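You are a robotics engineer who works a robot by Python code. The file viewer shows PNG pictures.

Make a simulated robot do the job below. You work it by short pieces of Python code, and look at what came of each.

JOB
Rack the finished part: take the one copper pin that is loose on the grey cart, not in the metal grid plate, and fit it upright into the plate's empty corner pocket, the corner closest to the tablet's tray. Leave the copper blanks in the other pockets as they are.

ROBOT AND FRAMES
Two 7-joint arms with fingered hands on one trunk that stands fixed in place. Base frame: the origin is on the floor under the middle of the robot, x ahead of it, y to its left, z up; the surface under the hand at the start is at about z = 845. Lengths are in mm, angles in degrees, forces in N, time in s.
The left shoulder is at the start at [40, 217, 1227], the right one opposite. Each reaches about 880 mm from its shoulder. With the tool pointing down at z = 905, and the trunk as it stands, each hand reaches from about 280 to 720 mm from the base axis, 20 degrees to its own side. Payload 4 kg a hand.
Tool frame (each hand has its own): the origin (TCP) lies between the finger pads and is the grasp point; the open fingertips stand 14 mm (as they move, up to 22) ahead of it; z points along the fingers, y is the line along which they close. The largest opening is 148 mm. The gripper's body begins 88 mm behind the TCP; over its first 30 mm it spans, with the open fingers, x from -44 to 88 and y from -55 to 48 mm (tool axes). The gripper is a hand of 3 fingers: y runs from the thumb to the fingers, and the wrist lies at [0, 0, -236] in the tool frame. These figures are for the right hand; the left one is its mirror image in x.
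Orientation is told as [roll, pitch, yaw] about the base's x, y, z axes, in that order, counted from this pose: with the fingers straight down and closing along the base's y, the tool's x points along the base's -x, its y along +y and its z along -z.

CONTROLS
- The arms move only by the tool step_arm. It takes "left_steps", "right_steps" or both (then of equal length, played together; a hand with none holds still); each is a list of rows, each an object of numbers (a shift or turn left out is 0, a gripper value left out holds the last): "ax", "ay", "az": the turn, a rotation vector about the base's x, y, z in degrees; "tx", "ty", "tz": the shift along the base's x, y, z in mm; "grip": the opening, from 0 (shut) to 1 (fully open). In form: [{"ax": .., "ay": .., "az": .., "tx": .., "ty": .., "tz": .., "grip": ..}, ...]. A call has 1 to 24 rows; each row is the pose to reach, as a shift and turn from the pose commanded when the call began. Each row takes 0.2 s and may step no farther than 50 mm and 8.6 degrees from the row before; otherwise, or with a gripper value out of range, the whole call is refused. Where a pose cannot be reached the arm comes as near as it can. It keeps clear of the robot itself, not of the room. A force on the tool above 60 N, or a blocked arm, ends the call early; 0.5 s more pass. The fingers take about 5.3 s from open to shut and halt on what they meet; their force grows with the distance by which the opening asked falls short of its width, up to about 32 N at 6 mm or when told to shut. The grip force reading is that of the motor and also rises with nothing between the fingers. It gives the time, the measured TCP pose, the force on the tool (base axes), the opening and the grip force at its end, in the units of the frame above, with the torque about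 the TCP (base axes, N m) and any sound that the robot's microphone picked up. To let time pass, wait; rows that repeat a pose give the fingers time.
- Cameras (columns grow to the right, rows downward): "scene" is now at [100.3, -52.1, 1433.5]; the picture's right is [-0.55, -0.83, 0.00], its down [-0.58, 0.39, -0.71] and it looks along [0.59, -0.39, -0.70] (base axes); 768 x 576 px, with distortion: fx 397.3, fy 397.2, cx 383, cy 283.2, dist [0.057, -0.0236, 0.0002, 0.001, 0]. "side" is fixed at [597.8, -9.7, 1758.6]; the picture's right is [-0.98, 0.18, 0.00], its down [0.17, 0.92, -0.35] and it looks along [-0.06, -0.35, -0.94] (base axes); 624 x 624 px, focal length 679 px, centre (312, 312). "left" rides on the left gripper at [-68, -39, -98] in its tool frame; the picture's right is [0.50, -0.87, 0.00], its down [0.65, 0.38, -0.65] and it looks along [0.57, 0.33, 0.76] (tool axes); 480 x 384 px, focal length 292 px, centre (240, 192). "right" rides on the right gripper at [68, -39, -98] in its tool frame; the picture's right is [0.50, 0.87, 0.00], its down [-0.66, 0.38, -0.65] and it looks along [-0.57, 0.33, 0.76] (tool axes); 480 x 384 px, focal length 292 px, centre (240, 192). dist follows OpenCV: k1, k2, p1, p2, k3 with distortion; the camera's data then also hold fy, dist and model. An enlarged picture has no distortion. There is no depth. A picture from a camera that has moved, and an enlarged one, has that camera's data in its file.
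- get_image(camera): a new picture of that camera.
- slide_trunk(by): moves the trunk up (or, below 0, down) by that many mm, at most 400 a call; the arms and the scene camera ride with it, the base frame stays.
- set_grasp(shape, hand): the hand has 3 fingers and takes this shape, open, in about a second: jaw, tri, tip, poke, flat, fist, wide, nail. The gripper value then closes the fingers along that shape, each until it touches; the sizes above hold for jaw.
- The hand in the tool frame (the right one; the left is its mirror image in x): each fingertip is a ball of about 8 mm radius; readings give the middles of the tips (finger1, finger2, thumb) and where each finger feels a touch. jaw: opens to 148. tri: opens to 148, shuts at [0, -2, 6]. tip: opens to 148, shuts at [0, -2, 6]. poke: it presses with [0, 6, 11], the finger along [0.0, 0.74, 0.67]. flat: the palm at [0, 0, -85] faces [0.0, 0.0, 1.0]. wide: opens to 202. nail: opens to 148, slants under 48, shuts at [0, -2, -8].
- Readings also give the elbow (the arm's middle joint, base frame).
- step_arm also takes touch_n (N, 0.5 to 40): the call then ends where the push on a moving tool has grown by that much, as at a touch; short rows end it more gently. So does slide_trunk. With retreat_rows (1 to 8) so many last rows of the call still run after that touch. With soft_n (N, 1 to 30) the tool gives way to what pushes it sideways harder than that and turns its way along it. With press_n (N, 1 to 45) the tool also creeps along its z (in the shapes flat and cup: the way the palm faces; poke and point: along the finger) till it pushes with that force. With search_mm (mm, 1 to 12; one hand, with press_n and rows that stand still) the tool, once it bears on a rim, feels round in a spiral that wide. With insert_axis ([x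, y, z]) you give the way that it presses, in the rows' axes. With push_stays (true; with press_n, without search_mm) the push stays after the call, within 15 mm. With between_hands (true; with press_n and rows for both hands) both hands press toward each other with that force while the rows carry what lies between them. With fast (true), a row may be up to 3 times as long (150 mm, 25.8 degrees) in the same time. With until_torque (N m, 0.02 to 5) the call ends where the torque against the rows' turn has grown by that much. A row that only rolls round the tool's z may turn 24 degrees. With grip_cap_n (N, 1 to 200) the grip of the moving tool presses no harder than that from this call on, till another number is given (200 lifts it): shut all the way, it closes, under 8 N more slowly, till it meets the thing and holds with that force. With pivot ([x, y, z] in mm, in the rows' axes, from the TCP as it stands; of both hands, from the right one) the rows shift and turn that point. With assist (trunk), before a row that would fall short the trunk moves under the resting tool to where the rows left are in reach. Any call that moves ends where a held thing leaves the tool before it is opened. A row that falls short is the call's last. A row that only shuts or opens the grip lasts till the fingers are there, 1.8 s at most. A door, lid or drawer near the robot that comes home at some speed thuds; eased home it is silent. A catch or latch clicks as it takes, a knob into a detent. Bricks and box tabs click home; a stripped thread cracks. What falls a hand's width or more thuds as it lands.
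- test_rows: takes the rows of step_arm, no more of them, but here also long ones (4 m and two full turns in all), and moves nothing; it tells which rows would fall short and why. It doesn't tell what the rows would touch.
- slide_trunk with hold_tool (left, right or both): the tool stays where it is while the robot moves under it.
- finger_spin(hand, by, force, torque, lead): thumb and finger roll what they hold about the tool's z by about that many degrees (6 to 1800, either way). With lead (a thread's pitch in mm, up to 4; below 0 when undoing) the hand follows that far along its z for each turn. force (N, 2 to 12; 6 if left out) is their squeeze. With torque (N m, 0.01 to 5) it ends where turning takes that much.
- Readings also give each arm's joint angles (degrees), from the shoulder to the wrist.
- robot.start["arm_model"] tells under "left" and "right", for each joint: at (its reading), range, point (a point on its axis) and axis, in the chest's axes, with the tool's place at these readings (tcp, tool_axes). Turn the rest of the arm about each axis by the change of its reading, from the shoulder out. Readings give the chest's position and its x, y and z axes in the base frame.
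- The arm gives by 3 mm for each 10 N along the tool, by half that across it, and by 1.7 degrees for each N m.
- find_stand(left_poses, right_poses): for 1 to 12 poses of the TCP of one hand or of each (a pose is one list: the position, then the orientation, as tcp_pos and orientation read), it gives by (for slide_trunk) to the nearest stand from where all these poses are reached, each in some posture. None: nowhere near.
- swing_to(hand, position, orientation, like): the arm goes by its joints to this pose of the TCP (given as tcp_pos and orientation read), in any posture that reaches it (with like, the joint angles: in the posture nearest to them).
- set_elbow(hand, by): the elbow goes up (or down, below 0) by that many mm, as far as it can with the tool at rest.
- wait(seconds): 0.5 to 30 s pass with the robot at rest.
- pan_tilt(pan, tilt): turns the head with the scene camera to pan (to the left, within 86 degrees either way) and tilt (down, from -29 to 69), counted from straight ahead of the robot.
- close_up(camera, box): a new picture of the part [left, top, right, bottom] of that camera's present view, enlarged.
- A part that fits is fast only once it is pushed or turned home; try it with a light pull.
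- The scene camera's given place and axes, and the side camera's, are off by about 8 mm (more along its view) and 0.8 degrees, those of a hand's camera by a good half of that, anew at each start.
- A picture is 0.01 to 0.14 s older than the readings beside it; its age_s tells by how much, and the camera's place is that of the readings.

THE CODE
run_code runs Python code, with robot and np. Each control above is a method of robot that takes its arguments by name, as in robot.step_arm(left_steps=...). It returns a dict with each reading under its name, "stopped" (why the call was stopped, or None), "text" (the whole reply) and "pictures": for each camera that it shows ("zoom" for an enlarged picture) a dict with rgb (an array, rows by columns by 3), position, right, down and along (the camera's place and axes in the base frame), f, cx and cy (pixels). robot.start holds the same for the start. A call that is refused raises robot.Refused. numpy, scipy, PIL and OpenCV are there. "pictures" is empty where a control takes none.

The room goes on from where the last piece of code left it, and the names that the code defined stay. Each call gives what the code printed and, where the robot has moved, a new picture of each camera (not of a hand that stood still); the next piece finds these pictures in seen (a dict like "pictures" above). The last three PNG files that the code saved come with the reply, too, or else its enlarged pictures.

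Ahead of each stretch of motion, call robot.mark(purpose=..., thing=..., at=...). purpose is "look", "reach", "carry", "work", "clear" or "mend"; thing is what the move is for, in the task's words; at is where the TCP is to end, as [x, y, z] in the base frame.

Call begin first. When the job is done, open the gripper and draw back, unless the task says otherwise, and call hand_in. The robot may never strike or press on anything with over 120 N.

Request:
begin()

```text
The code runs in /workdir/runs/start0.
time_s: 0.0
left_tcp_pos: [453.3, -0.2, 1165.1]
left_orientation: [0.0, 0.0, 0.0]
left_ft_force: [0.3, 0.7, 0.1]
left_wrist_torque: [0.03, -0.02, -0.04]
left_finger_gap: 148.0
left_gripper_force: 0.1
left_shape: jaw
left_fingertips: [[-70.8, 40.3, 6.7], [70.7, 41.0, 5.8], [0.3, -82.0, 6.6]]
left_joint angles: [112.0, 13.0, -88.0, 92.3, -108.1, 117.9, -48.9]
left_elbow: [376.8, 269.8, 1363.4]
right_tcp_pos: [426.2, -469.8, 1098.5]
right_orientation: [0.1, 0.0, 0.0]
right_ft_force: [-0.5, -0.2, 0.1]
right_wrist_torque: [-0.04, -0.02, 0.01]
right_finger_gap: 147.8
right_gripper_force: 0.1
right_shape: jaw
right_fingertips: [[71.0, 41.0, 5.4], [-70.5, 41.3, 6.2], [-0.3, -81.4, 6.4]]
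right_joint angles: [-24.8, 123.1, 15.2, 98.9, -87.2, 87.5, 80.8]
right_elbow: [154.1, -517.5, 1401.1]
trunk travel left (down, up): [-398.0, 108.0]
chest position: [4.9, -1.1, 1226.8]
chest axes: [[1.0, 0.0, -0.0041], [0.0, 1.0, 0.0019], [0.0041, -0.0019, 1.0]]
head pan, tilt: [-33.6, 44.3]
at 0 s; pictures: scene, right, left, side
```

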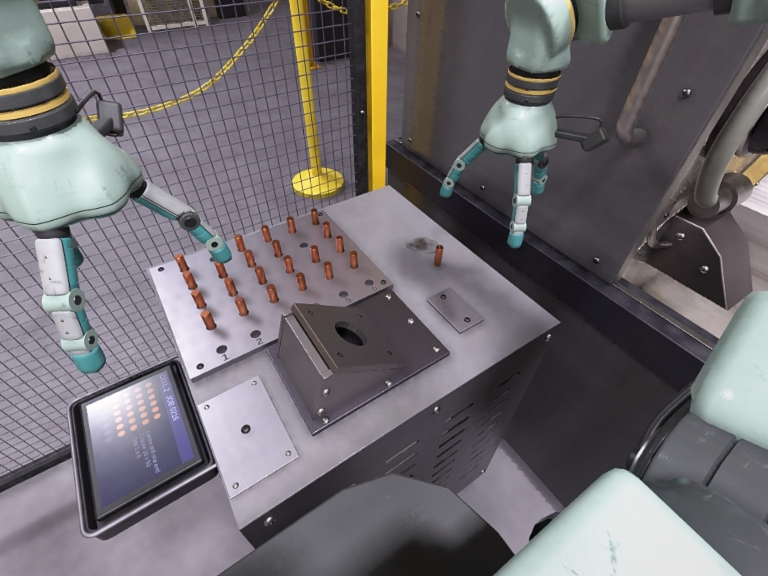

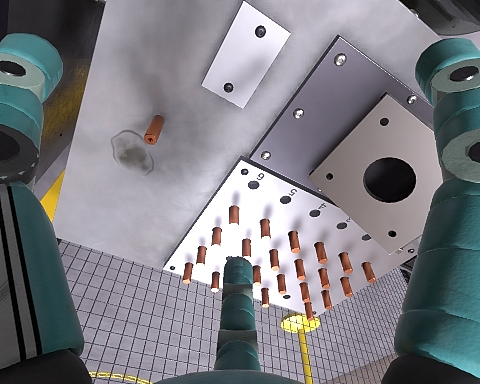

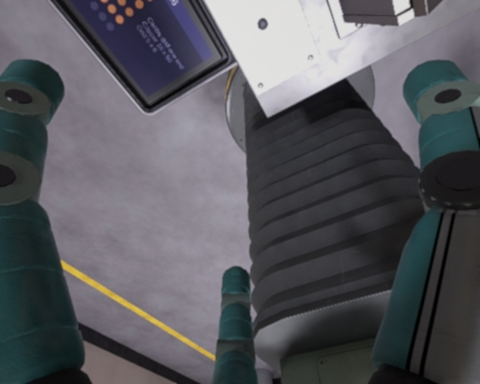

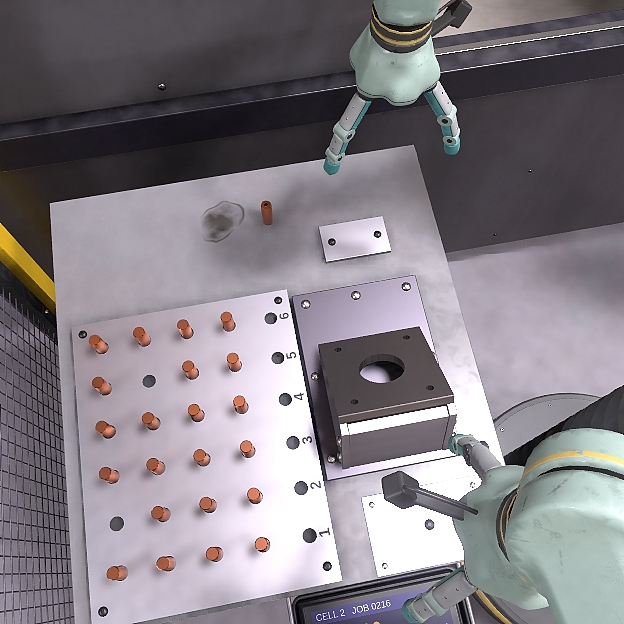

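```python
from PIL import Image
import cv2, json
S=robot.start
print(S.keys())
for k,p in S['pictures'].items():
    print(k,{a:b for a,b in p.items() if a!='rgb'})
print(json.dumps(S['arm_model'],default=lambda o:o.tolist()))
Z={}
def cu(name,cam,box):
    r=robot.close_up(camera=cam,box=box)
    p=r['pictures']['zoom']; Z[name]=p
    Image.fromarray(p['rgb']).save(name+'.png')
    print(name,p['rgb'].shape,{a:b for a,b in p.items() if a!='rgb'})
    return p
cu('side_pin','side',[216,162,320,266])
cu('scene_pin','scene',[390,220,486,292])
cu('right_pin','right',[114,98,194,162])
```

```text
dict_keys(['stopped', 'text', 'time_s', 'left_tcp_pos', 'left_orientation', 'left_ft_force', 'left_wrist_torque', 'left_finger_gap', 'left_gripper_force', 'left_shape', 'left_fingertips', 'left_joint angles', 'left_elbow', 'right_tcp_pos', 'right_orientation', 'right_ft_force', 'right_wrist_torque', 'right_finger_gap', 'right_gripper_force', 'right_shape', 'right_fingertips', 'right_joint angles', 'right_elbow', 'trunk travel left (down, up)', 'chest position', 'chest axes', 'head pan, tilt', 'pictures', 'arm_model'])
scene {'position': array([ 100.3,  -52.1, 1433.5]), 'right': array([-5.536e-01, -8.328e-01,  7.000e-04]), 'down': array([-0.5846,  0.388 , -0.7126]), 'along': array([ 0.5931, -0.3949, -0.7016]), 'f': 397.3, 'cx': 383.0, 'cy': 283.2, 'fy': 397.2, 'dist': array([ 0.057 , -0.0236,  0.0002,  0.001 ,  0.    ]), 'model': 'radial', 'age_s': 0.052}
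right {'position': array([ 358.1, -508. , 1198. ]), 'right': array([-5.011e-01,  8.654e-01, -4.000e-04]), 'down': array([0.6532, 0.3785, 0.6557]), 'along': array([ 0.5676,  0.3284, -0.7549]), 'f': 292.0, 'cx': 240.0, 'cy': 192.0, 'age_s': 0.029}
left {'position': array([ 520.3,  -40. , 1264. ]), 'right': array([-0.5011, -0.8654, -0.001 ]), 'down': array([-0.6548,  0.3783,  0.6543]), 'along': array([-0.5658,  0.3284, -0.7563]), 'f': 292.0, 'cx': 240.0, 'cy': 192.0, 'age_s': 0.047}
side {'position': array([ 597.8,   -9.7, 1758.6]), 'right': array([-0.9834,  0.1817,  0.    ]), 'down': array([ 0.1701,  0.9208, -0.3511]), 'along': array([-0.0638, -0.3453, -0.9363]), 'f': 679.3, 'cx': 312.0, 'cy': 312.0, 'age_s': 0.05}
{"left": {"at": [112.02, 13.0, -88.01, 92.32, -108.06, 117.86, -48.89], "range": [[-66.0, 170.0], [-23.0, 147.0], [-147.0, 147.0], [2.0, 144.0], [-164.0, 164.0], [-164.0, 164.0], [-172.0, 172.0]], "point": [[35.0, 148.7, 0.7], [35.0, 218.8, 0.6], [133.8, 243.6, 41.0], [370.2, 272.0, 138.8], [411.6, 190.3, 159.2], [441.5, 4.8, 178.9], [441.9, 4.7, 123.9]], "axis": [[0.0, -1.0, 0.0019], [-0.3787, 0.0017, 0.9255], [-0.9018, -0.2256, -0.3686], [0.3857, -0.0356, -0.9219], [-0.1583, 0.9819, -0.1041], [0.5656, 0.6539, 0.5026], [-0.0074, 0.0028, 1.0]], "slides": [false, false, false, false, false, false, false], "tcp": [443.2, 4.2, -56.8], "tool_axes": [[-1.0, -0.0002, -0.0074], [-0.0001, 1.0, -0.0028], [0.0074, -0.0028, -1.0]]}, "right": {"at": [-24.79, 123.11, 15.24, 98.85, -87.17, 87.55, 80.78], "range": [[-66.0, 170.0], [-23.0, 147.0], [-147.0, 147.0], [2.0, 144.0], [-164.0, 164.0], [-164.0, 164.0], [-172.0, 172.0]], "point": [[35.0, -144.1, 1.2], [35.0, -214.3, 1.4], [59.8, -306.0, 56.0], [147.0, -515.5, 177.4], [240.2, -515.7, 166.8], [414.5, -464.6, 114.8], [415.0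, -464.8, 59.8]], "axis": [[0.0, -1.0, 0.0019], [-0.9095, 0.0008, 0.4156], [0.227, -0.8367, 0.4985], [0.0967, 0.5287, 0.8433], [0.9226, 0.2703, -0.2753], [0.1426, 0.8537, -0.5009], [0.0082, -0.0022, -1.0]], "slides": [false, false, false, false, false, false, false], "tcp": [416.5, -465.2, -120.9], "tool_axes": [[-1.0, -0.0004, -0.0082], [-0.0003, 1.0, -0.0022], [0.0082, -0.0022, -1.0]]}}
side_pin (624, 624, 3) {'position': array([ 597.8,   -9.7, 1758.6]), 'right': array([-0.9834,  0.1817,  0.    ]), 'down': array([ 0.1701,  0.9208, -0.3511]), 'along': array([-0.0638, -0.3453, -0.9363]), 'f': 4075.8, 'cx': 576.0, 'cy': 900.0, 'age_s': 0.05}
scene_pin (576, 768, 3) {'position': array([ 100.3,  -52.1, 1433.5]), 'right': array([-5.536e-01, -8.328e-01,  7.000e-04]), 'down': array([-0.5846,  0.388 , -0.7126]), 'along': array([ 0.5931, -0.3949, -0.7016]), 'f': 3181.0, 'cx': -54.5, 'cy': 505.3, 'age_s': 0.052}
right_pin (384, 480, 3) {'position': array([ 358.1, -508. , 1198. ]), 'right': array([-5.011e-01,  8.654e-01, -4.000e-04]), 'down': array([0.6532, 0.3785, 0.6557]), 'along': array([ 0.5676,  0.3284, -0.7549]), 'f': 1752.2, 'cx': 756.0, 'cy': 564.0, 'age_s': 0.029}
at 0 s; pictures: side_pin.png, scene_pin.png, right_pin.png
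```

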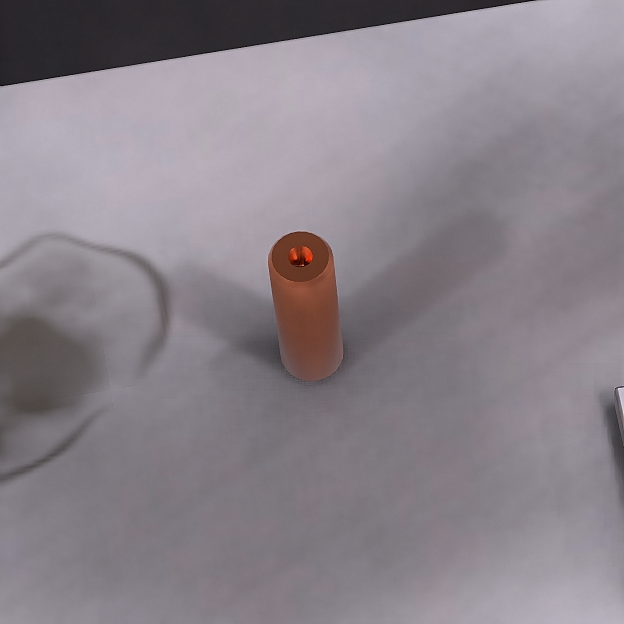

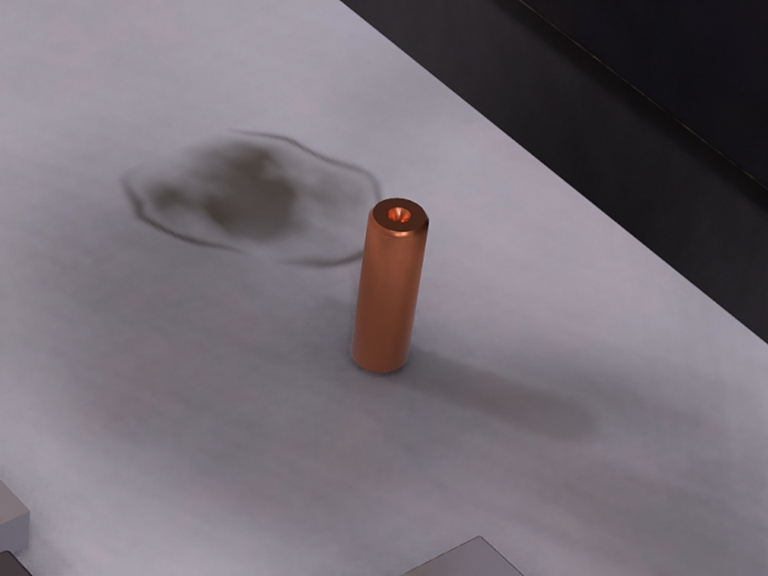

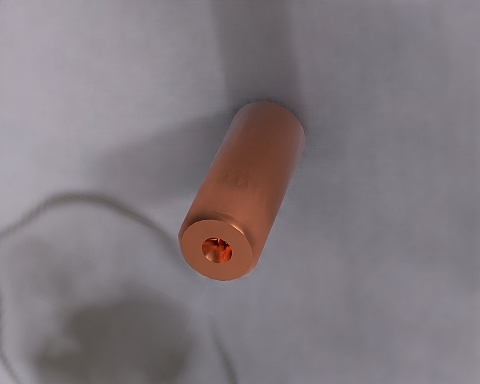

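```python
cu('side_hole','side',[250,484,354,588])
cu('scene_hole','scene',[180,302,276,374])
cu('right_plate','right',[230,150,430,310])
```

```text
side_hole (624, 624, 3) {'position': array([ 597.8,   -9.7, 1758.6]), 'right': array([-0.9834,  0.1817,  0.    ]), 'down': array([ 0.1701,  0.9208, -0.3511]), 'along': array([-0.0638, -0.3453, -0.9363]), 'f': 4075.8, 'cx': 372.0, 'cy': -1032.0, 'age_s': 0.05}
scene_hole (576, 768, 3) {'position': array([ 100.3,  -52.1, 1433.5]), 'right': array([-5.536e-01, -8.328e-01,  7.000e-04]), 'down': array([-0.5846,  0.388 , -0.7126]), 'along': array([ 0.5931, -0.3949, -0.7016]), 'f': 3195.3, 'cx': 1618.7, 'cy': -149.5, 'age_s': 0.052}
right_plate (384, 480, 3) {'position': array([ 358.1, -508. , 1198. ]), 'right': array([-5.011e-01,  8.654e-01, -4.000e-04]), 'down': array([0.6532, 0.3785, 0.6557]), 'along': array([ 0.5676,  0.3284, -0.7549]), 'f': 700.9, 'cx': 24.0, 'cy': 100.8, 'age_s': 0.029}
at 0 s; pictures: side_hole.png, scene_hole.png, right_plate.png
```

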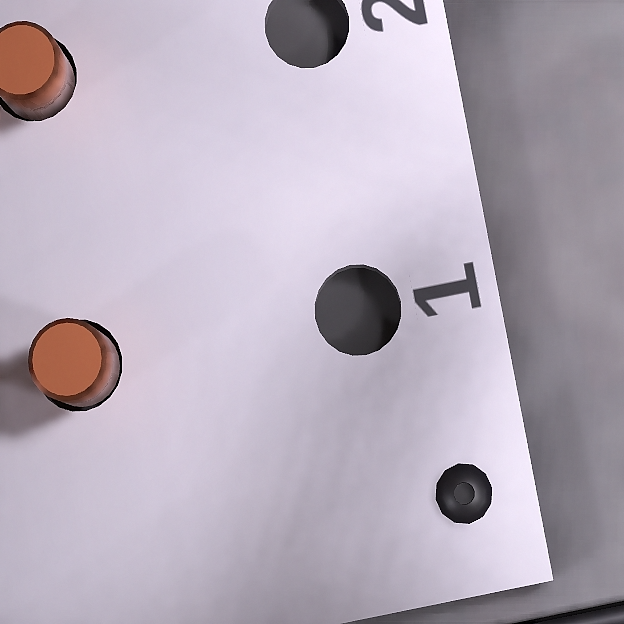

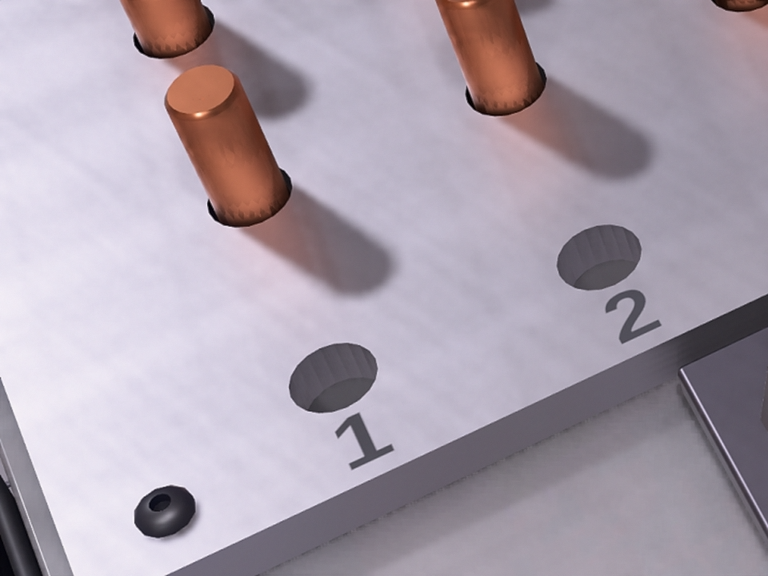

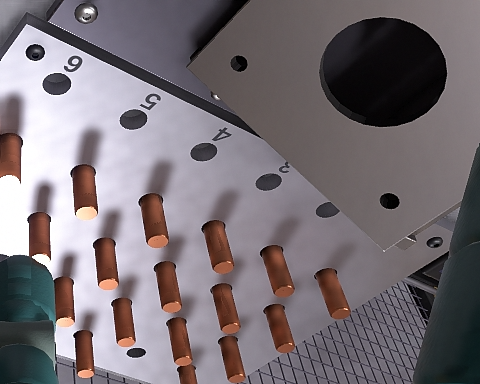

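```python
def ray(p,u,v):
    if 'dist' in p and p.get('dist') is not None:
        K=np.array([[p['f'],0,p['cx']],[0,p.get('fy',p['f']),p['cy']],[0,0,1]])
        x,y=cv2.undistortPoints(np.array([[[u,v]]],float),K,np.array(p['dist']))[0,0]
    else:
        x,y=(u-p['cx'])/p['f'],(v-p['cy'])/p['f']
    d=x*np.array(p['right'])+y*np.array(p['down'])+np.array(p['along'])
    return np.array(p['position'],float),d/np.linalg.norm(d)
def tri(rs):
    A=np.zeros((3,3));b=np.zeros(3)
    for o,d in rs:
        M=np.eye(3)-np.outer(d,d);A+=M;b+=M@o
    X=np.linalg.solve(A,b)
    return X,[round(float(np.linalg.norm(np.cross(X-o,d))),1) for o,d in rs]
def onz(r,z):
    o,d=r;return o+d*(z-o[2])/d[2]
np.set_printoptions(precision=2,suppress=True)
top=[ray(Z['side_pin'],300.5,256.5),ray(Z['scene_pin'],399.5,214.5),ray(Z['right_pin'],217,250)]
print(tri(top))
for a in range(3):
    print(tri([top[a],top[(a+1)%3]]))
bot=[ray(Z['side_pin'],311.5,352),ray(Z['scene_pin'],380,355),ray(Z['right_pin'],269,133)]
print(tri(bot)); print([onz(r,845) for r in bot])
h1=[ray(Z['side_hole'],358,310),ray(Z['scene_hole'],333.5,377.5)]
print(tri(h1),[onz(r,857) for r in h1])
h2=[ray(Z['side_hole'],307,24),ray(Z['scene_hole'],599,257),ray(Z['right_plate'],329,209.5)]
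print(tri(h2),[onz(r,857) for r in h2])
cu('side_A','side',[200,270,356,426])
cu('scene_A','scene',[310,240,438,336])
cu('right_A','right',[210,130,330,226])
```

```text
(array([ 573.01, -508.67,  895.53]), [5.5, 6.6, 4.5])
(array([ 572.91, -504.  ,  902.65]), [5.0, 5.0])
(array([ 568.16, -509.11,  902.5 ]), [4.4, 4.4])
(array([ 574.32, -509.37,  885.  ]), [0.9, 0.9])
(array([ 573.14, -508.8 ,  846.17]), [5.0, 6.2, 4.7])
[array([ 574.32, -503.85,  845.  ]), array([ 580.65, -516.48,  845.  ]), array([ 568.57, -510.01,  845.  ])]
(array([594.16, -47.55, 870.76]), [1.8, 1.8]) [array([594.02, -46.33, 857.  ]), array([606.4 , -49.24, 857.  ])]
(array([ 595.8 , -108.2 ,  860.55]), [3.1, 5.6, 4.5]) [array([ 594.25, -105.92,  857.  ]), array([ 606.18, -110.13,  857.  ]), array([ 593.4 , -109.44,  857.  ])]
side_A (624, 624, 3) {'position': array([ 597.8,   -9.7, 1758.6]), 'right': array([-0.98,  0.18,  0.  ]), 'down': array([ 0.17,  0.92, -0.35]), 'along': array([-0.06, -0.35, -0.94]), 'f': 2717.2, 'cx': 448.0, 'cy': 168.0, 'age_s': 0.05}
scene_A (576, 768, 3) {'position': array([ 100.3,  -52.1, 1433.5]), 'right': array([-0.55, -0.83,  0.  ]), 'down': array([-0.58,  0.39, -0.71]), 'along': array([ 0.59, -0.39, -0.7 ]), 'f': 2384.5, 'cx': 438.0, 'cy': 259.0, 'age_s': 0.052}
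right_A (384, 480, 3) {'position': array([ 358.1, -508. , 1198. ]), 'right': array([-0.5 ,  0.87, -0.  ]), 'down': array([0.65, 0.38, 0.66]), 'along': array([ 0.57,  0.33, -0.75]), 'f': 1168.1, 'cx': 120.0, 'cy': 248.0, 'age_s': 0.029}
at 0 s; pictures: side_A.png, scene_A.png, right_A.png
```

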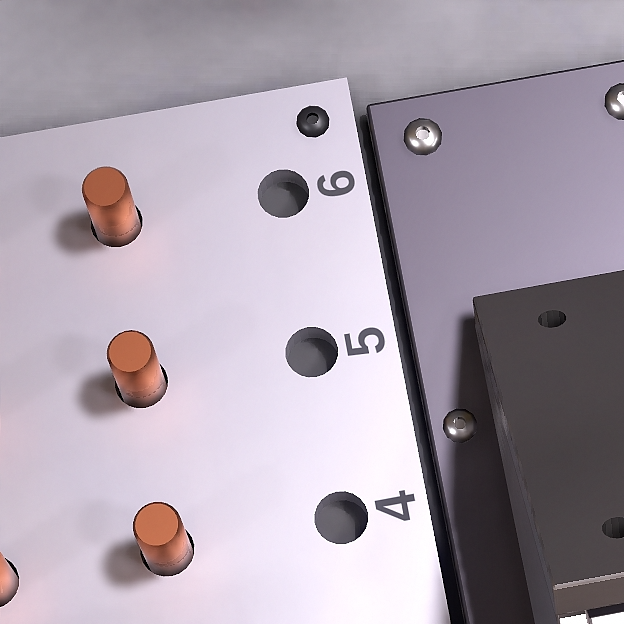

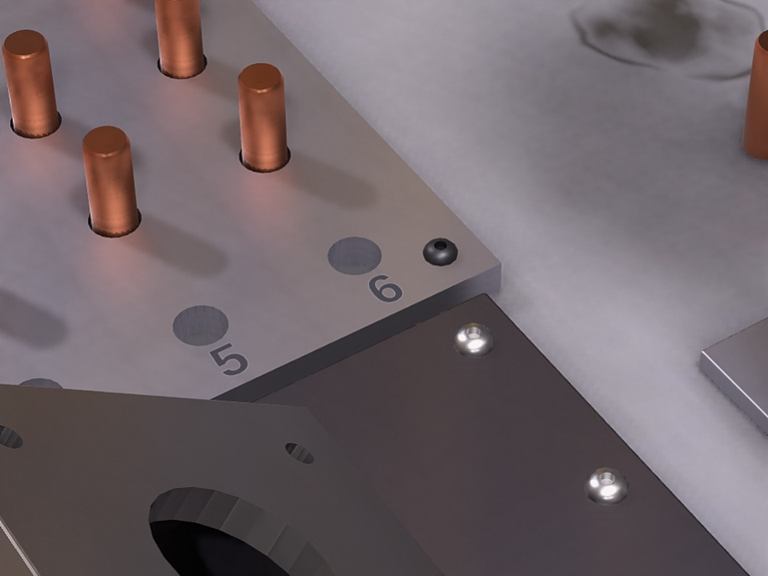

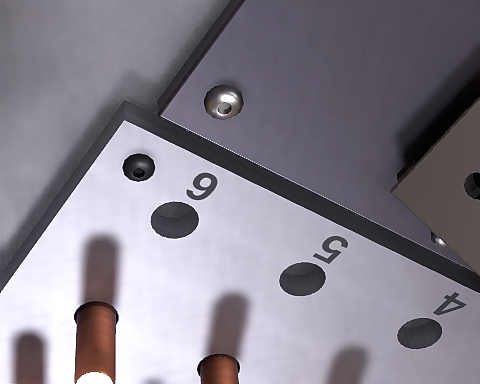

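```python
cu('side_B','side',[340,450,496,606])
cu('scene_B','scene',[170,366,354,504])
cu('left_B','left',[200,0,360,128])
```

```text
side_B (624, 624, 3) {'position': array([ 597.8,   -9.7, 1758.6]), 'right': array([-0.98,  0.18,  0.  ]), 'down': array([ 0.17,  0.92, -0.35]), 'along': array([-0.06, -0.35, -0.94]), 'f': 2717.2, 'cx': -112.0, 'cy': -552.0, 'age_s': 0.05}
scene_B (576, 768, 3) {'position': array([ 100.3,  -52.1, 1433.5]), 'right': array([-0.55, -0.83,  0.  ]), 'down': array([-0.58,  0.39, -0.71]), 'along': array([ 0.59, -0.39, -0.7 ]), 'f': 1683.0, 'cx': 889.4, 'cy': -345.5, 'age_s': 0.052}
left_B (384, 480, 3) {'position': array([ 520.3,  -40. , 1264. ]), 'right': array([-0.5 , -0.87, -0.  ]), 'down': array([-0.65,  0.38,  0.65]), 'along': array([-0.57,  0.33, -0.76]), 'f': 876.1, 'cx': 120.0, 'cy': 576.0, 'age_s': 0.047}
at 0 s; pictures: side_B.png, scene_B.png, left_B.png
```

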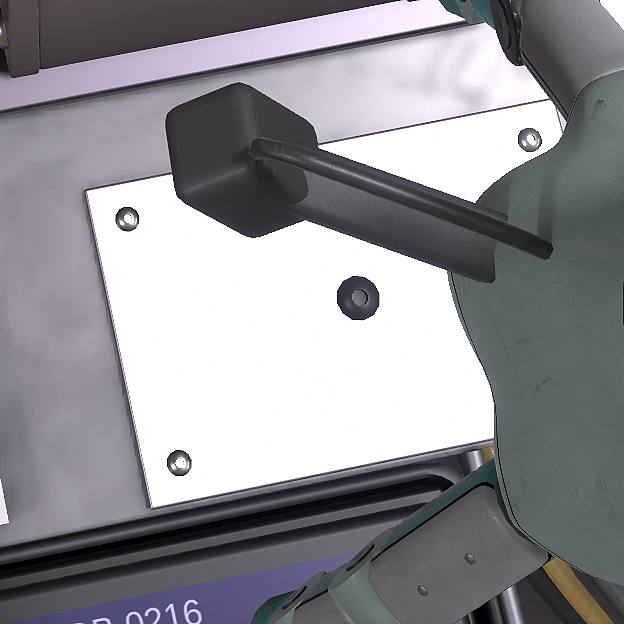

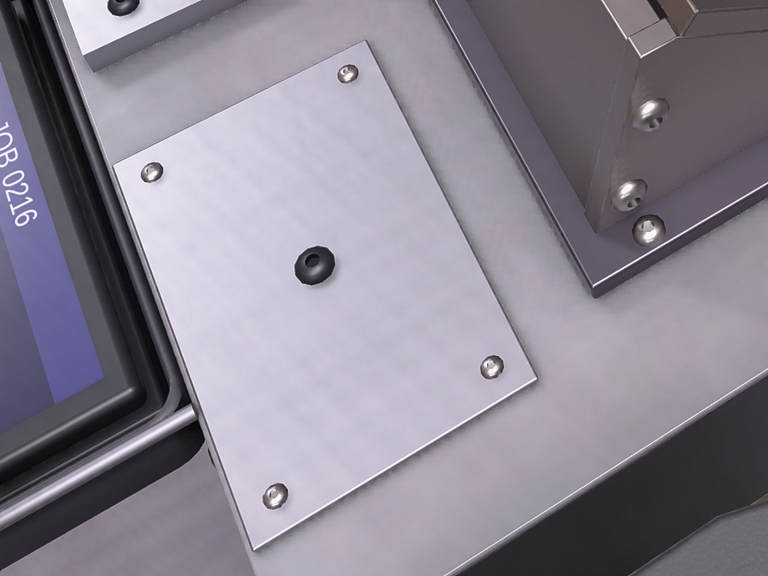

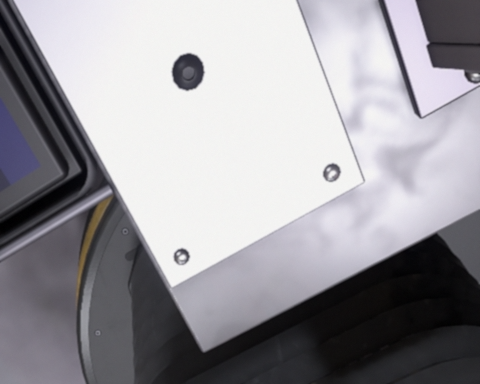

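```python
cu('side_C','side',[290,170,446,326])
cu('scene_C','scene',[390,276,518,372])
cu('right_C','right',[190,0,350,128])
```

```text
side_C (624, 624, 3) {'position': array([ 597.8,   -9.7, 1758.6]), 'right': array([-0.98,  0.18,  0.  ]), 'down': array([ 0.17,  0.92, -0.35]), 'along': array([-0.06, -0.35, -0.94]), 'f': 2717.2, 'cx': 88.0, 'cy': 568.0, 'age_s': 0.05}
scene_C (576, 768, 3) {'position': array([ 100.3,  -52.1, 1433.5]), 'right': array([-0.55, -0.83,  0.  ]), 'down': array([-0.58,  0.39, -0.71]), 'along': array([ 0.59, -0.39, -0.7 ]), 'f': 2390.5, 'cx': -40.3, 'cy': 43.3, 'age_s': 0.052}
right_C (384, 480, 3) {'position': array([ 358.1, -508. , 1198. ]), 'right': array([-0.5 ,  0.87, -0.  ]), 'down': array([0.65, 0.38, 0.66]), 'along': array([ 0.57,  0.33, -0.75]), 'f': 876.1, 'cx': 150.0, 'cy': 576.0, 'age_s': 0.029}
at 0 s; pictures: side_C.png, scene_C.png, right_C.png
```

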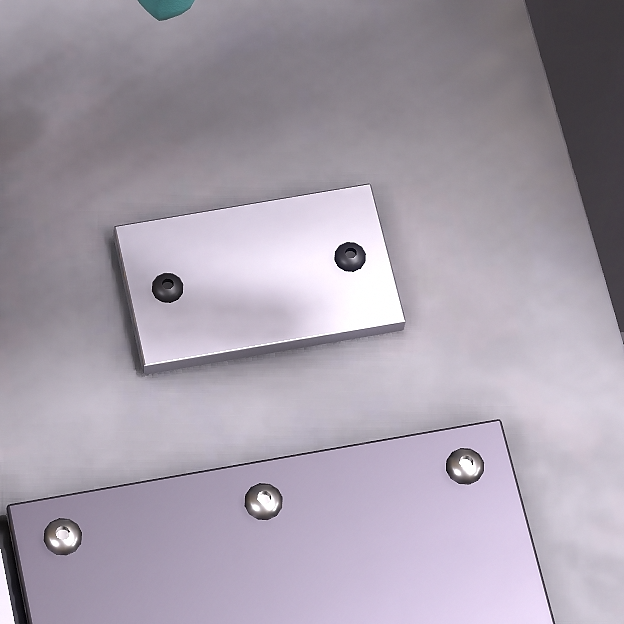

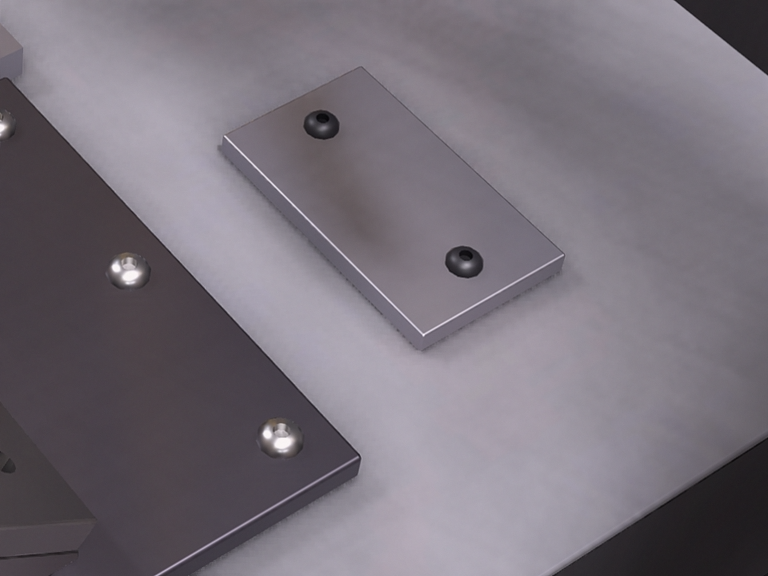

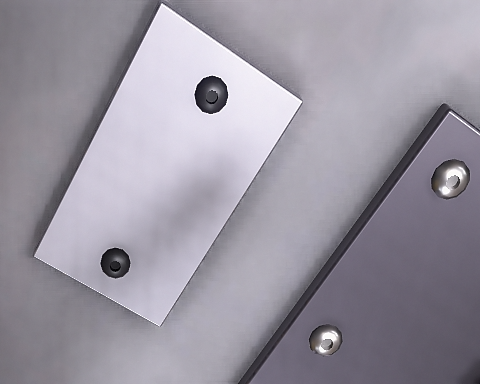

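```python
cu('side_D','side',[305,318,461,474])
cu('scene_D','scene',[250,290,442,434])
cu('right_D','right',[270,85,480,265])
```

```text
side_D (624, 624, 3) {'position': array([ 597.8,   -9.7, 1758.6]), 'right': array([-0.98,  0.18,  0.  ]), 'down': array([ 0.17,  0.92, -0.35]), 'along': array([-0.06, -0.35, -0.94]), 'f': 2717.2, 'cx': 28.0, 'cy': -24.0, 'age_s': 0.05}
scene_D (576, 768, 3) {'position': array([ 100.3,  -52.1, 1433.5]), 'right': array([-0.55, -0.83,  0.  ]), 'down': array([-0.58,  0.39, -0.71]), 'along': array([ 0.59, -0.39, -0.7 ]), 'f': 1595.6, 'cx': 531.4, 'cy': -26.1, 'age_s': 0.052}
right_D (384, 480, 3) {'position': array([ 358.1, -508. , 1198. ]), 'right': array([-0.5 ,  0.87, -0.  ]), 'down': array([0.65, 0.38, 0.66]), 'along': array([ 0.57,  0.33, -0.75]), 'f': 623.0, 'cx': -32.0, 'cy': 228.3, 'age_s': 0.029}
at 0 s; pictures: side_D.png, scene_D.png, right_D.png
```

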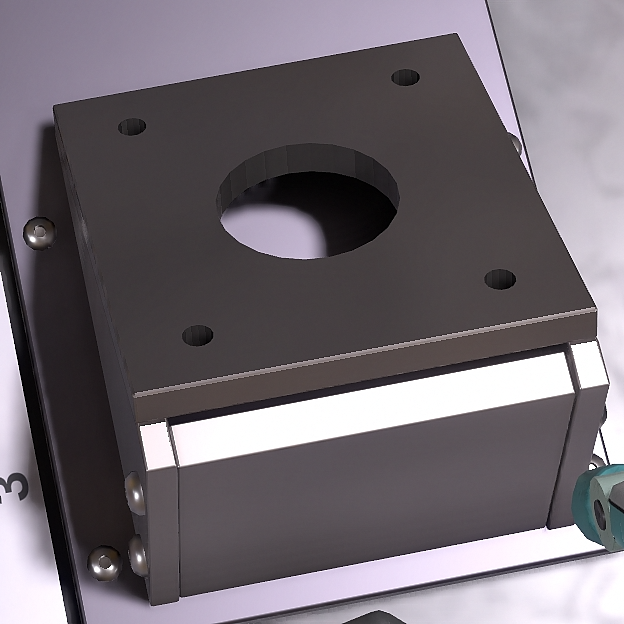

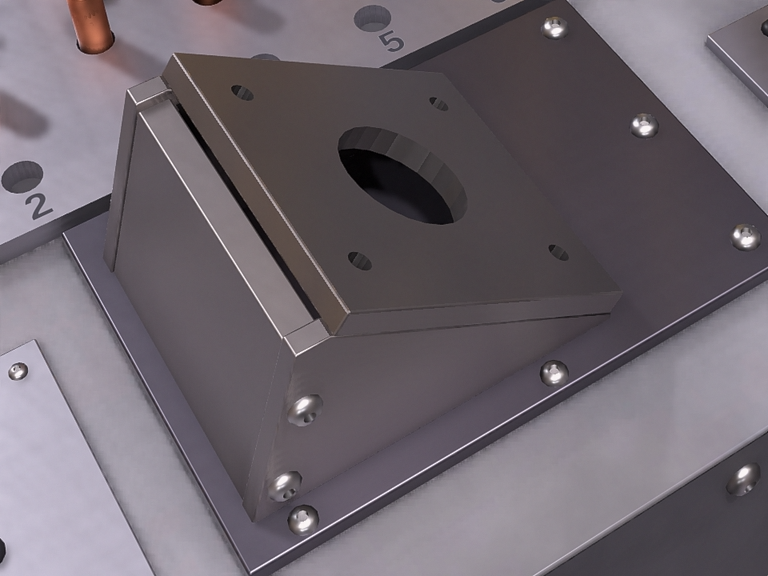

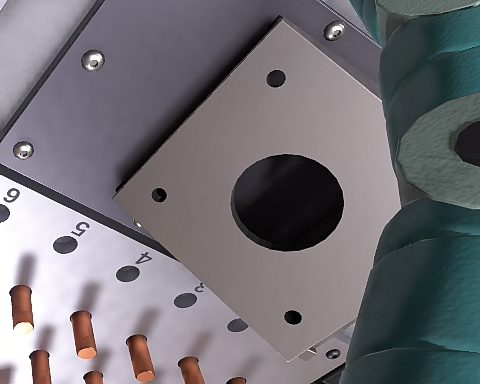

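```python
from scipy.optimize import least_squares
from scipy.spatial.transform import Rotation as Rot
OBS={
'sp_a':[('side_C',115,227),('scene_C',361,67),('right_C',34,257)],
'sp_b':[('side_C',370,184),('scene_C',564,255),('right_C',162,3)],
'sp_c':[('side_C',405,322),('scene_C',423,335),('right_C',302,101)],
'sp_d':[('side_C',144,366),('scene_C',224,136),('right_C',160,326)],
'sps1':[('side_C',167,284),('scene_C',323,118),('right_C',115,266)],
'sps2':[('side_C',350.5,253),('scene_C',466,255),('right_C',211.5,97)],
'bp':[('side_C',500,421),('scene_C',359,456),('right_C',448,108)],
'w1':[('side_D',132,126.5),('scene_D',439,104),('right_D',159,195)],
'w2':[('side_D',405.5,77),('scene_D',559,253),('right_D',276,78.5)],
'w3':[('side_D',198,335.5),('scene_D',242,92.5),('right_D',293,317)],
'w4':[('side_D',500,279),('scene_D',360,260.5)],
'wt1':[('side_D',134,395),('scene_D',174,54),('right_D',287,362)],
'wt2':[('side_D',596,308),('scene_D',349,313)],
'wc':[('side_B',359.5,297),('scene_B',312,260),('left_B',188,73)],
'ws1':[('side_B',531,139),('scene_B',491,364),('left_B',332,174)],
'ws2':[('side_B',128,218),('scene_B',347,71)],
'ws3':[('side_B',180,463),('scene_B',150,169)],
'wp_a':[('side_B',86,189),('scene_B',365,40)],
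'wp_b':[('side_B',151,508),('scene_B',113,165)],
'wp_c':[('side_B',550,99),('scene_B',537,378),('left_B',364,181)],
'wp_d':[('scene_B',254,549),('left_B',173,287)],
'h1':[('side_hole',358,310),('scene_hole',333.5,377.5)],
'h2':[('side_hole',307,24),('scene_hole',599,257),('right_plate',329,209.5)],
'h6':[('side_A',283.5,193),('scene_A',354.5,255.5),('right_A',174.5,219.5)],
'h5':[('side_A',311.5,351.5),('scene_A',200.5,325),('right_A',302,278.5)],
'h4':[('side_A',341,517),('right_A',419.5,333)],
'pc6':[('side_A',346,78),('scene_A',500,262),('right_A',125,120)],
'pc1':[('side_hole',553,580),('scene_B',84,54)],
'pintop':[('side_pin',300.5,256.5),('scene_pin',399.5,214.5),('right_pin',217,250)],
}
LEVEL=[['sp_a','sp_b','sp_c','sp_d'],['wp_a','wp_b','wp_c','wp_d'],['h1','h2','h4','h5','h6','pc6','pc1'],['w1','w2'],['w3','w4'],['wt1','wt2']]
CAMS=['side','scene','right','left']
def camRt(p,c):
    R=np.array([p['right'],p['down'],p['along']],float).T
    U,_,Vt=np.linalg.svd(R);R=U@Vt
    return R@Rot.from_rotvec(np.radians(c[3:])).as_matrix(), np.array(p['position'])+R@c[:3]
def proj(p,c,X):
    R,t=camRt(p,c);x=(np.atleast_2d(X)-t)@R
    return np.squeeze(np.c_[p['f']*x[:,0]/x[:,2]+p['cx'],p['f']*x[:,1]/x[:,2]+p['cy']])
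def cray(name,u,v):
    p=Z[name];R,t=camRt(p,C[name.split('_')[0]])
    d=R@np.array([(u-p['cx'])/p['f'],(v-p['cy'])/p['f'],1]);return t,d/np.linalg.norm(d)
EXTRA=[]
def bundle(verbose=True):
    names=list(OBS)
    X0=np.array([tri([ray(Z[n],u,v) for n,u,v in OBS[k]])[0] for k in names])
    def unpack(x):
        return {c:x[6*i:6*i+6] for i,c in enumerate(CAMS)},{k:x[24+3*i:27+3*i] for i,k in enumerate(names)}
    def res(x):
        C,P=unpack(x);r=[]
        for k in names:
            for n,u,v in OBS[k]:
                r+=list((proj(Z[n],C[n.split('_')[0]],P[k])-[u,v])/1.0)
        for g in LEVEL:
            z=np.array([P[k][2] for k in g]);r+=list((z-z.mean())/0.2)
        for c in CAMS:
            s=1 if c in('side','scene') else 0.55
            r+=list(C[c]/(s*np.array([4,4,7,.5,.5,.5])))
        for e in EXTRA: r+=list(e(C,P))
        return np.array(r)
    o=least_squares(res,np.r_[np.zeros(24),X0.ravel()])
    C,P=unpack(o.x);cov=np.linalg.inv(o.jac.T@o.jac);sC,sP=unpack(np.sqrt(np.diag(cov)))
    if verbose:
        print('cost',o.cost,len(o.fun)-len(o.x))
        for c in CAMS:print(c,C[c],sC[c])
        for k in names:print(k,P[k],sP[k],[round(float(np.linalg.norm(proj(Z[n],C[n.split('_')[0]],P[k])-[u,v])),1) for n,u,v in OBS[k]])
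    return C,P
C,P=bundle()
print(tri([cray('side_pin',311.5,352),cray('scene_pin',380,355),cray('right_pin',269,133)]))
```

```text
cost 17.7997089039009 88
side [ -3.12  -0.14 -10.17   0.09   0.38   0.21] [2.73 2.48 4.04 0.13 0.16 0.18]
scene [-3.32  3.18 -0.15 -0.6   0.22 -0.42] [2.1  2.2  3.16 0.12 0.16 0.14]
right [ 1.65 -0.21 -0.04 -0.11  0.13 -0.26] [1.91 1.92 2.29 0.16 0.17 0.16]
left [ 2.33 -1.12 -2.36  0.19  0.24  0.08] [1.92 1.87 2.44 0.23 0.23 0.23]
sp_a [ 496.26 -479.56  849.91] [2.14 2.16 3.06] [0.3, 0.7, 1.0]
sp_b [ 397.07 -479.44  849.92] [2.09 2.11 3.06] [0.7, 0.0, 0.5]
sp_c [ 397.2  -420.74  849.88] [2.04 1.93 3.05] [0.6, 0.4, 0.4]
sp_d [ 496.44 -420.85  849.83] [2.08 1.98 3.06] [0.6, 0.5, 0.2]
sps1 [ 481.98 -450.48  854.02] [2.09 2.05 3.07] [0.4, 0.4, 0.4]
sps2 [ 411.71 -450.28  854.33] [2.06 2.02 3.05] [0.2, 0.3, 0.2]
bp [ 372.56 -374.39  851.43] [2.03 1.82 3.03] [1.2, 1.3, 1.3]
w1 [ 509.64 -274.41  878.99] [1.99 1.78 2.93] [0.1, 0.3, 0.3]
w2 [ 413.28 -274.35  879.  ] [1.93 1.72 2.93] [0.2, 0.6, 0.7]
w3 [ 509.85 -184.97  943.43] [1.92 1.82 2.69] [0.1, 0.1, 0.1]
w4 [ 413.59 -185.08  943.42] [1.87 1.76 2.7 ] [0.3, 0.3]
wt1 [ 533.99 -168.21  954.54] [1.95 1.86 2.66] [0.3, 0.6, 1.2]
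wt2 [ 389.46 -168.25  954.52] [1.88 1.78 2.66] [0.1, 0.2]
wc [437.45 -29.41 849.87] [2.01 2.22 3.14] [0.4, 0.0, 0.5]
ws1 [368.96 -67.42 848.16] [2.03 2.08 3.11] [0.4, 0.7, 0.6]
ws2 [505.3  -67.63 847.94] [2.04 2.15 3.15] [0.0, 0.0]
ws3 [505.49   8.74 848.31] [2.1  2.43 3.15] [0.1, 0.1]
wp_a [516.7  -79.16 844.77] [2.05 2.12 3.1 ] [1.0, 1.2]
wp_b [517.16  20.15 844.74] [2.13 2.48 3.1 ] [0.1, 0.1]
wp_c [357.85 -78.96 844.66] [2.04 2.05 3.09] [1.3, 1.0, 0.5]
wp_d [357.48  19.85 844.75] [2.11 2.4  3.1 ] [0.4, 0.6]
h1 [592.71 -44.51 855.33] [2.19 2.3  3.07] [0.1, 0.1]
h2 [ 592.62 -104.74  855.36] [2.16 2.11 3.07] [0.4, 0.4, 0.2]
h6 [ 592.24 -345.39  855.32] [2.2  1.93 3.07] [0.2, 0.4, 0.4]
h5 [ 592.43 -285.33  855.31] [2.17 1.88 3.07] [0.1, 0.4, 0.5]
h4 [ 592.51 -225.27  855.34] [2.16 1.9  3.08] [0.0, 0.1]
pc6 [ 562.43 -385.08  855.34] [2.15 1.96 3.07] [0.1, 0.5, 0.6]
pc1 [562.82  15.54 855.37] [2.17 2.5  3.07] [0.6, 1.1]
pintop [ 569.99 -507.62  892.26] [2.26 2.27 2.91] [0.0, 0.2, 0.1]
(array([ 569.96, -507.83,  842.45]), [0.3, 0.3, 0.2])
at 0 s; pictures: none, as the robot has not moved
```

```python
p0=np.array(S['right_tcp_pos'])
def row(d,yaw=0,g=None):
    r={'tx':float(d[0]),'ty':float(d[1]),'tz':float(d[2]),'az':float(yaw)}
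    if g is not None:r['grip']=float(g)
    return r
for y1,y2 in [(0,0),(0,30),(-30,-30)]:
    pts=[([570,-508,940],y1),([570,-508,886],y1),([570,-508,950],y1),([593,-300,960],(y1+y2)/2),([593,-150,960],y2),([593,-45,940],y2),([593,-45,886],y2),([593,-45,980],y2)]
    r=robot.test_rows(right_steps=[row(np.array(p)-p0,y) for p,y in pts])
    print(y1,y2,r['text'])
print(robot.find_stand(right_poses=[[570,-508,886,0,0,0],[593,-45,886,0,0,0]])['text'])
cu('side_H','side',[310,50,470,210])
cu('scene_H','scene',[410,110,610,260])
p=robot.get_image(camera='right')['pictures']['right']
Image.fromarray(p['rgb']).resize((960,768),Image.LANCZOS).save('r.png')
```

```text
0 0 right hand would fall short: row 1, 2, 3, 4, 5, 6, 7, 8 (row 1: joint 1, 2 at its end (1 is at the shoulder); short by 13.0 mm and 0.0 degrees; another posture of the arm reaches the last pose; with assist the robot looks for a place from which the rows are in reach)
right fingertips at the last pose, as now bent (base frame): [[520.0, -2.0, 977.0], [662.0, -2.0, 977.0], [591.0, -125.0, 977.0]]
0 30 right hand would fall short: row 1, 2, 3, 4, 5, 6, 7, 8 (row 1: joint 1, 2 at its end (1 is at the shoulder); short by 13.0 mm and 0.0 degrees; another posture of the arm reaches the last pose; with assist the robot looks for a place from which the rows are in reach)
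right fingertips at the last pose, as now bent (base frame): [[509.0, -43.0, 977.0], [632.0, 28.0, 977.0], [632.0, -114.0, 977.0]]
-30 -30 right hand would fall short: row 1, 2, 3, 4, 5, 6, 7, 8 (row 1: joint 1, 2 at its end (1 is at the shoulder); short by 13.0 mm and 2.0 degrees; another posture of the arm reaches the last pose; with assist the robot looks for a place from which the rows are in reach)
right fingertips at the last pose, as now bent (base frame): [[550.0, 28.0, 977.0], [673.0, -43.0, 977.0], [550.0, -114.0, 977.0]]
by: -100.0
side_H (624, 624, 3) {'position': array([ 597.8,   -9.7, 1758.6]), 'right': array([-0.98,  0.18,  0.  ]), 'down': array([ 0.17,  0.92, -0.35]), 'along': array([-0.06, -0.35, -0.94]), 'f': 2649.2, 'cx': 7.8, 'cy': 1021.8, 'age_s': 0.05}
scene_H (576, 768, 3) {'position': array([ 100.3,  -52.1, 1433.5]), 'right': array([-0.55, -0.83,  0.  ]), 'down': array([-0.58,  0.39, -0.71]), 'along': array([ 0.59, -0.39, -0.7 ]), 'f': 1539.1, 'cx': -99.9, 'cy': 664.4, 'age_s': 0.052}
at 0 s; pictures: scene, side, side_H.png, scene_H.png, r.png
```

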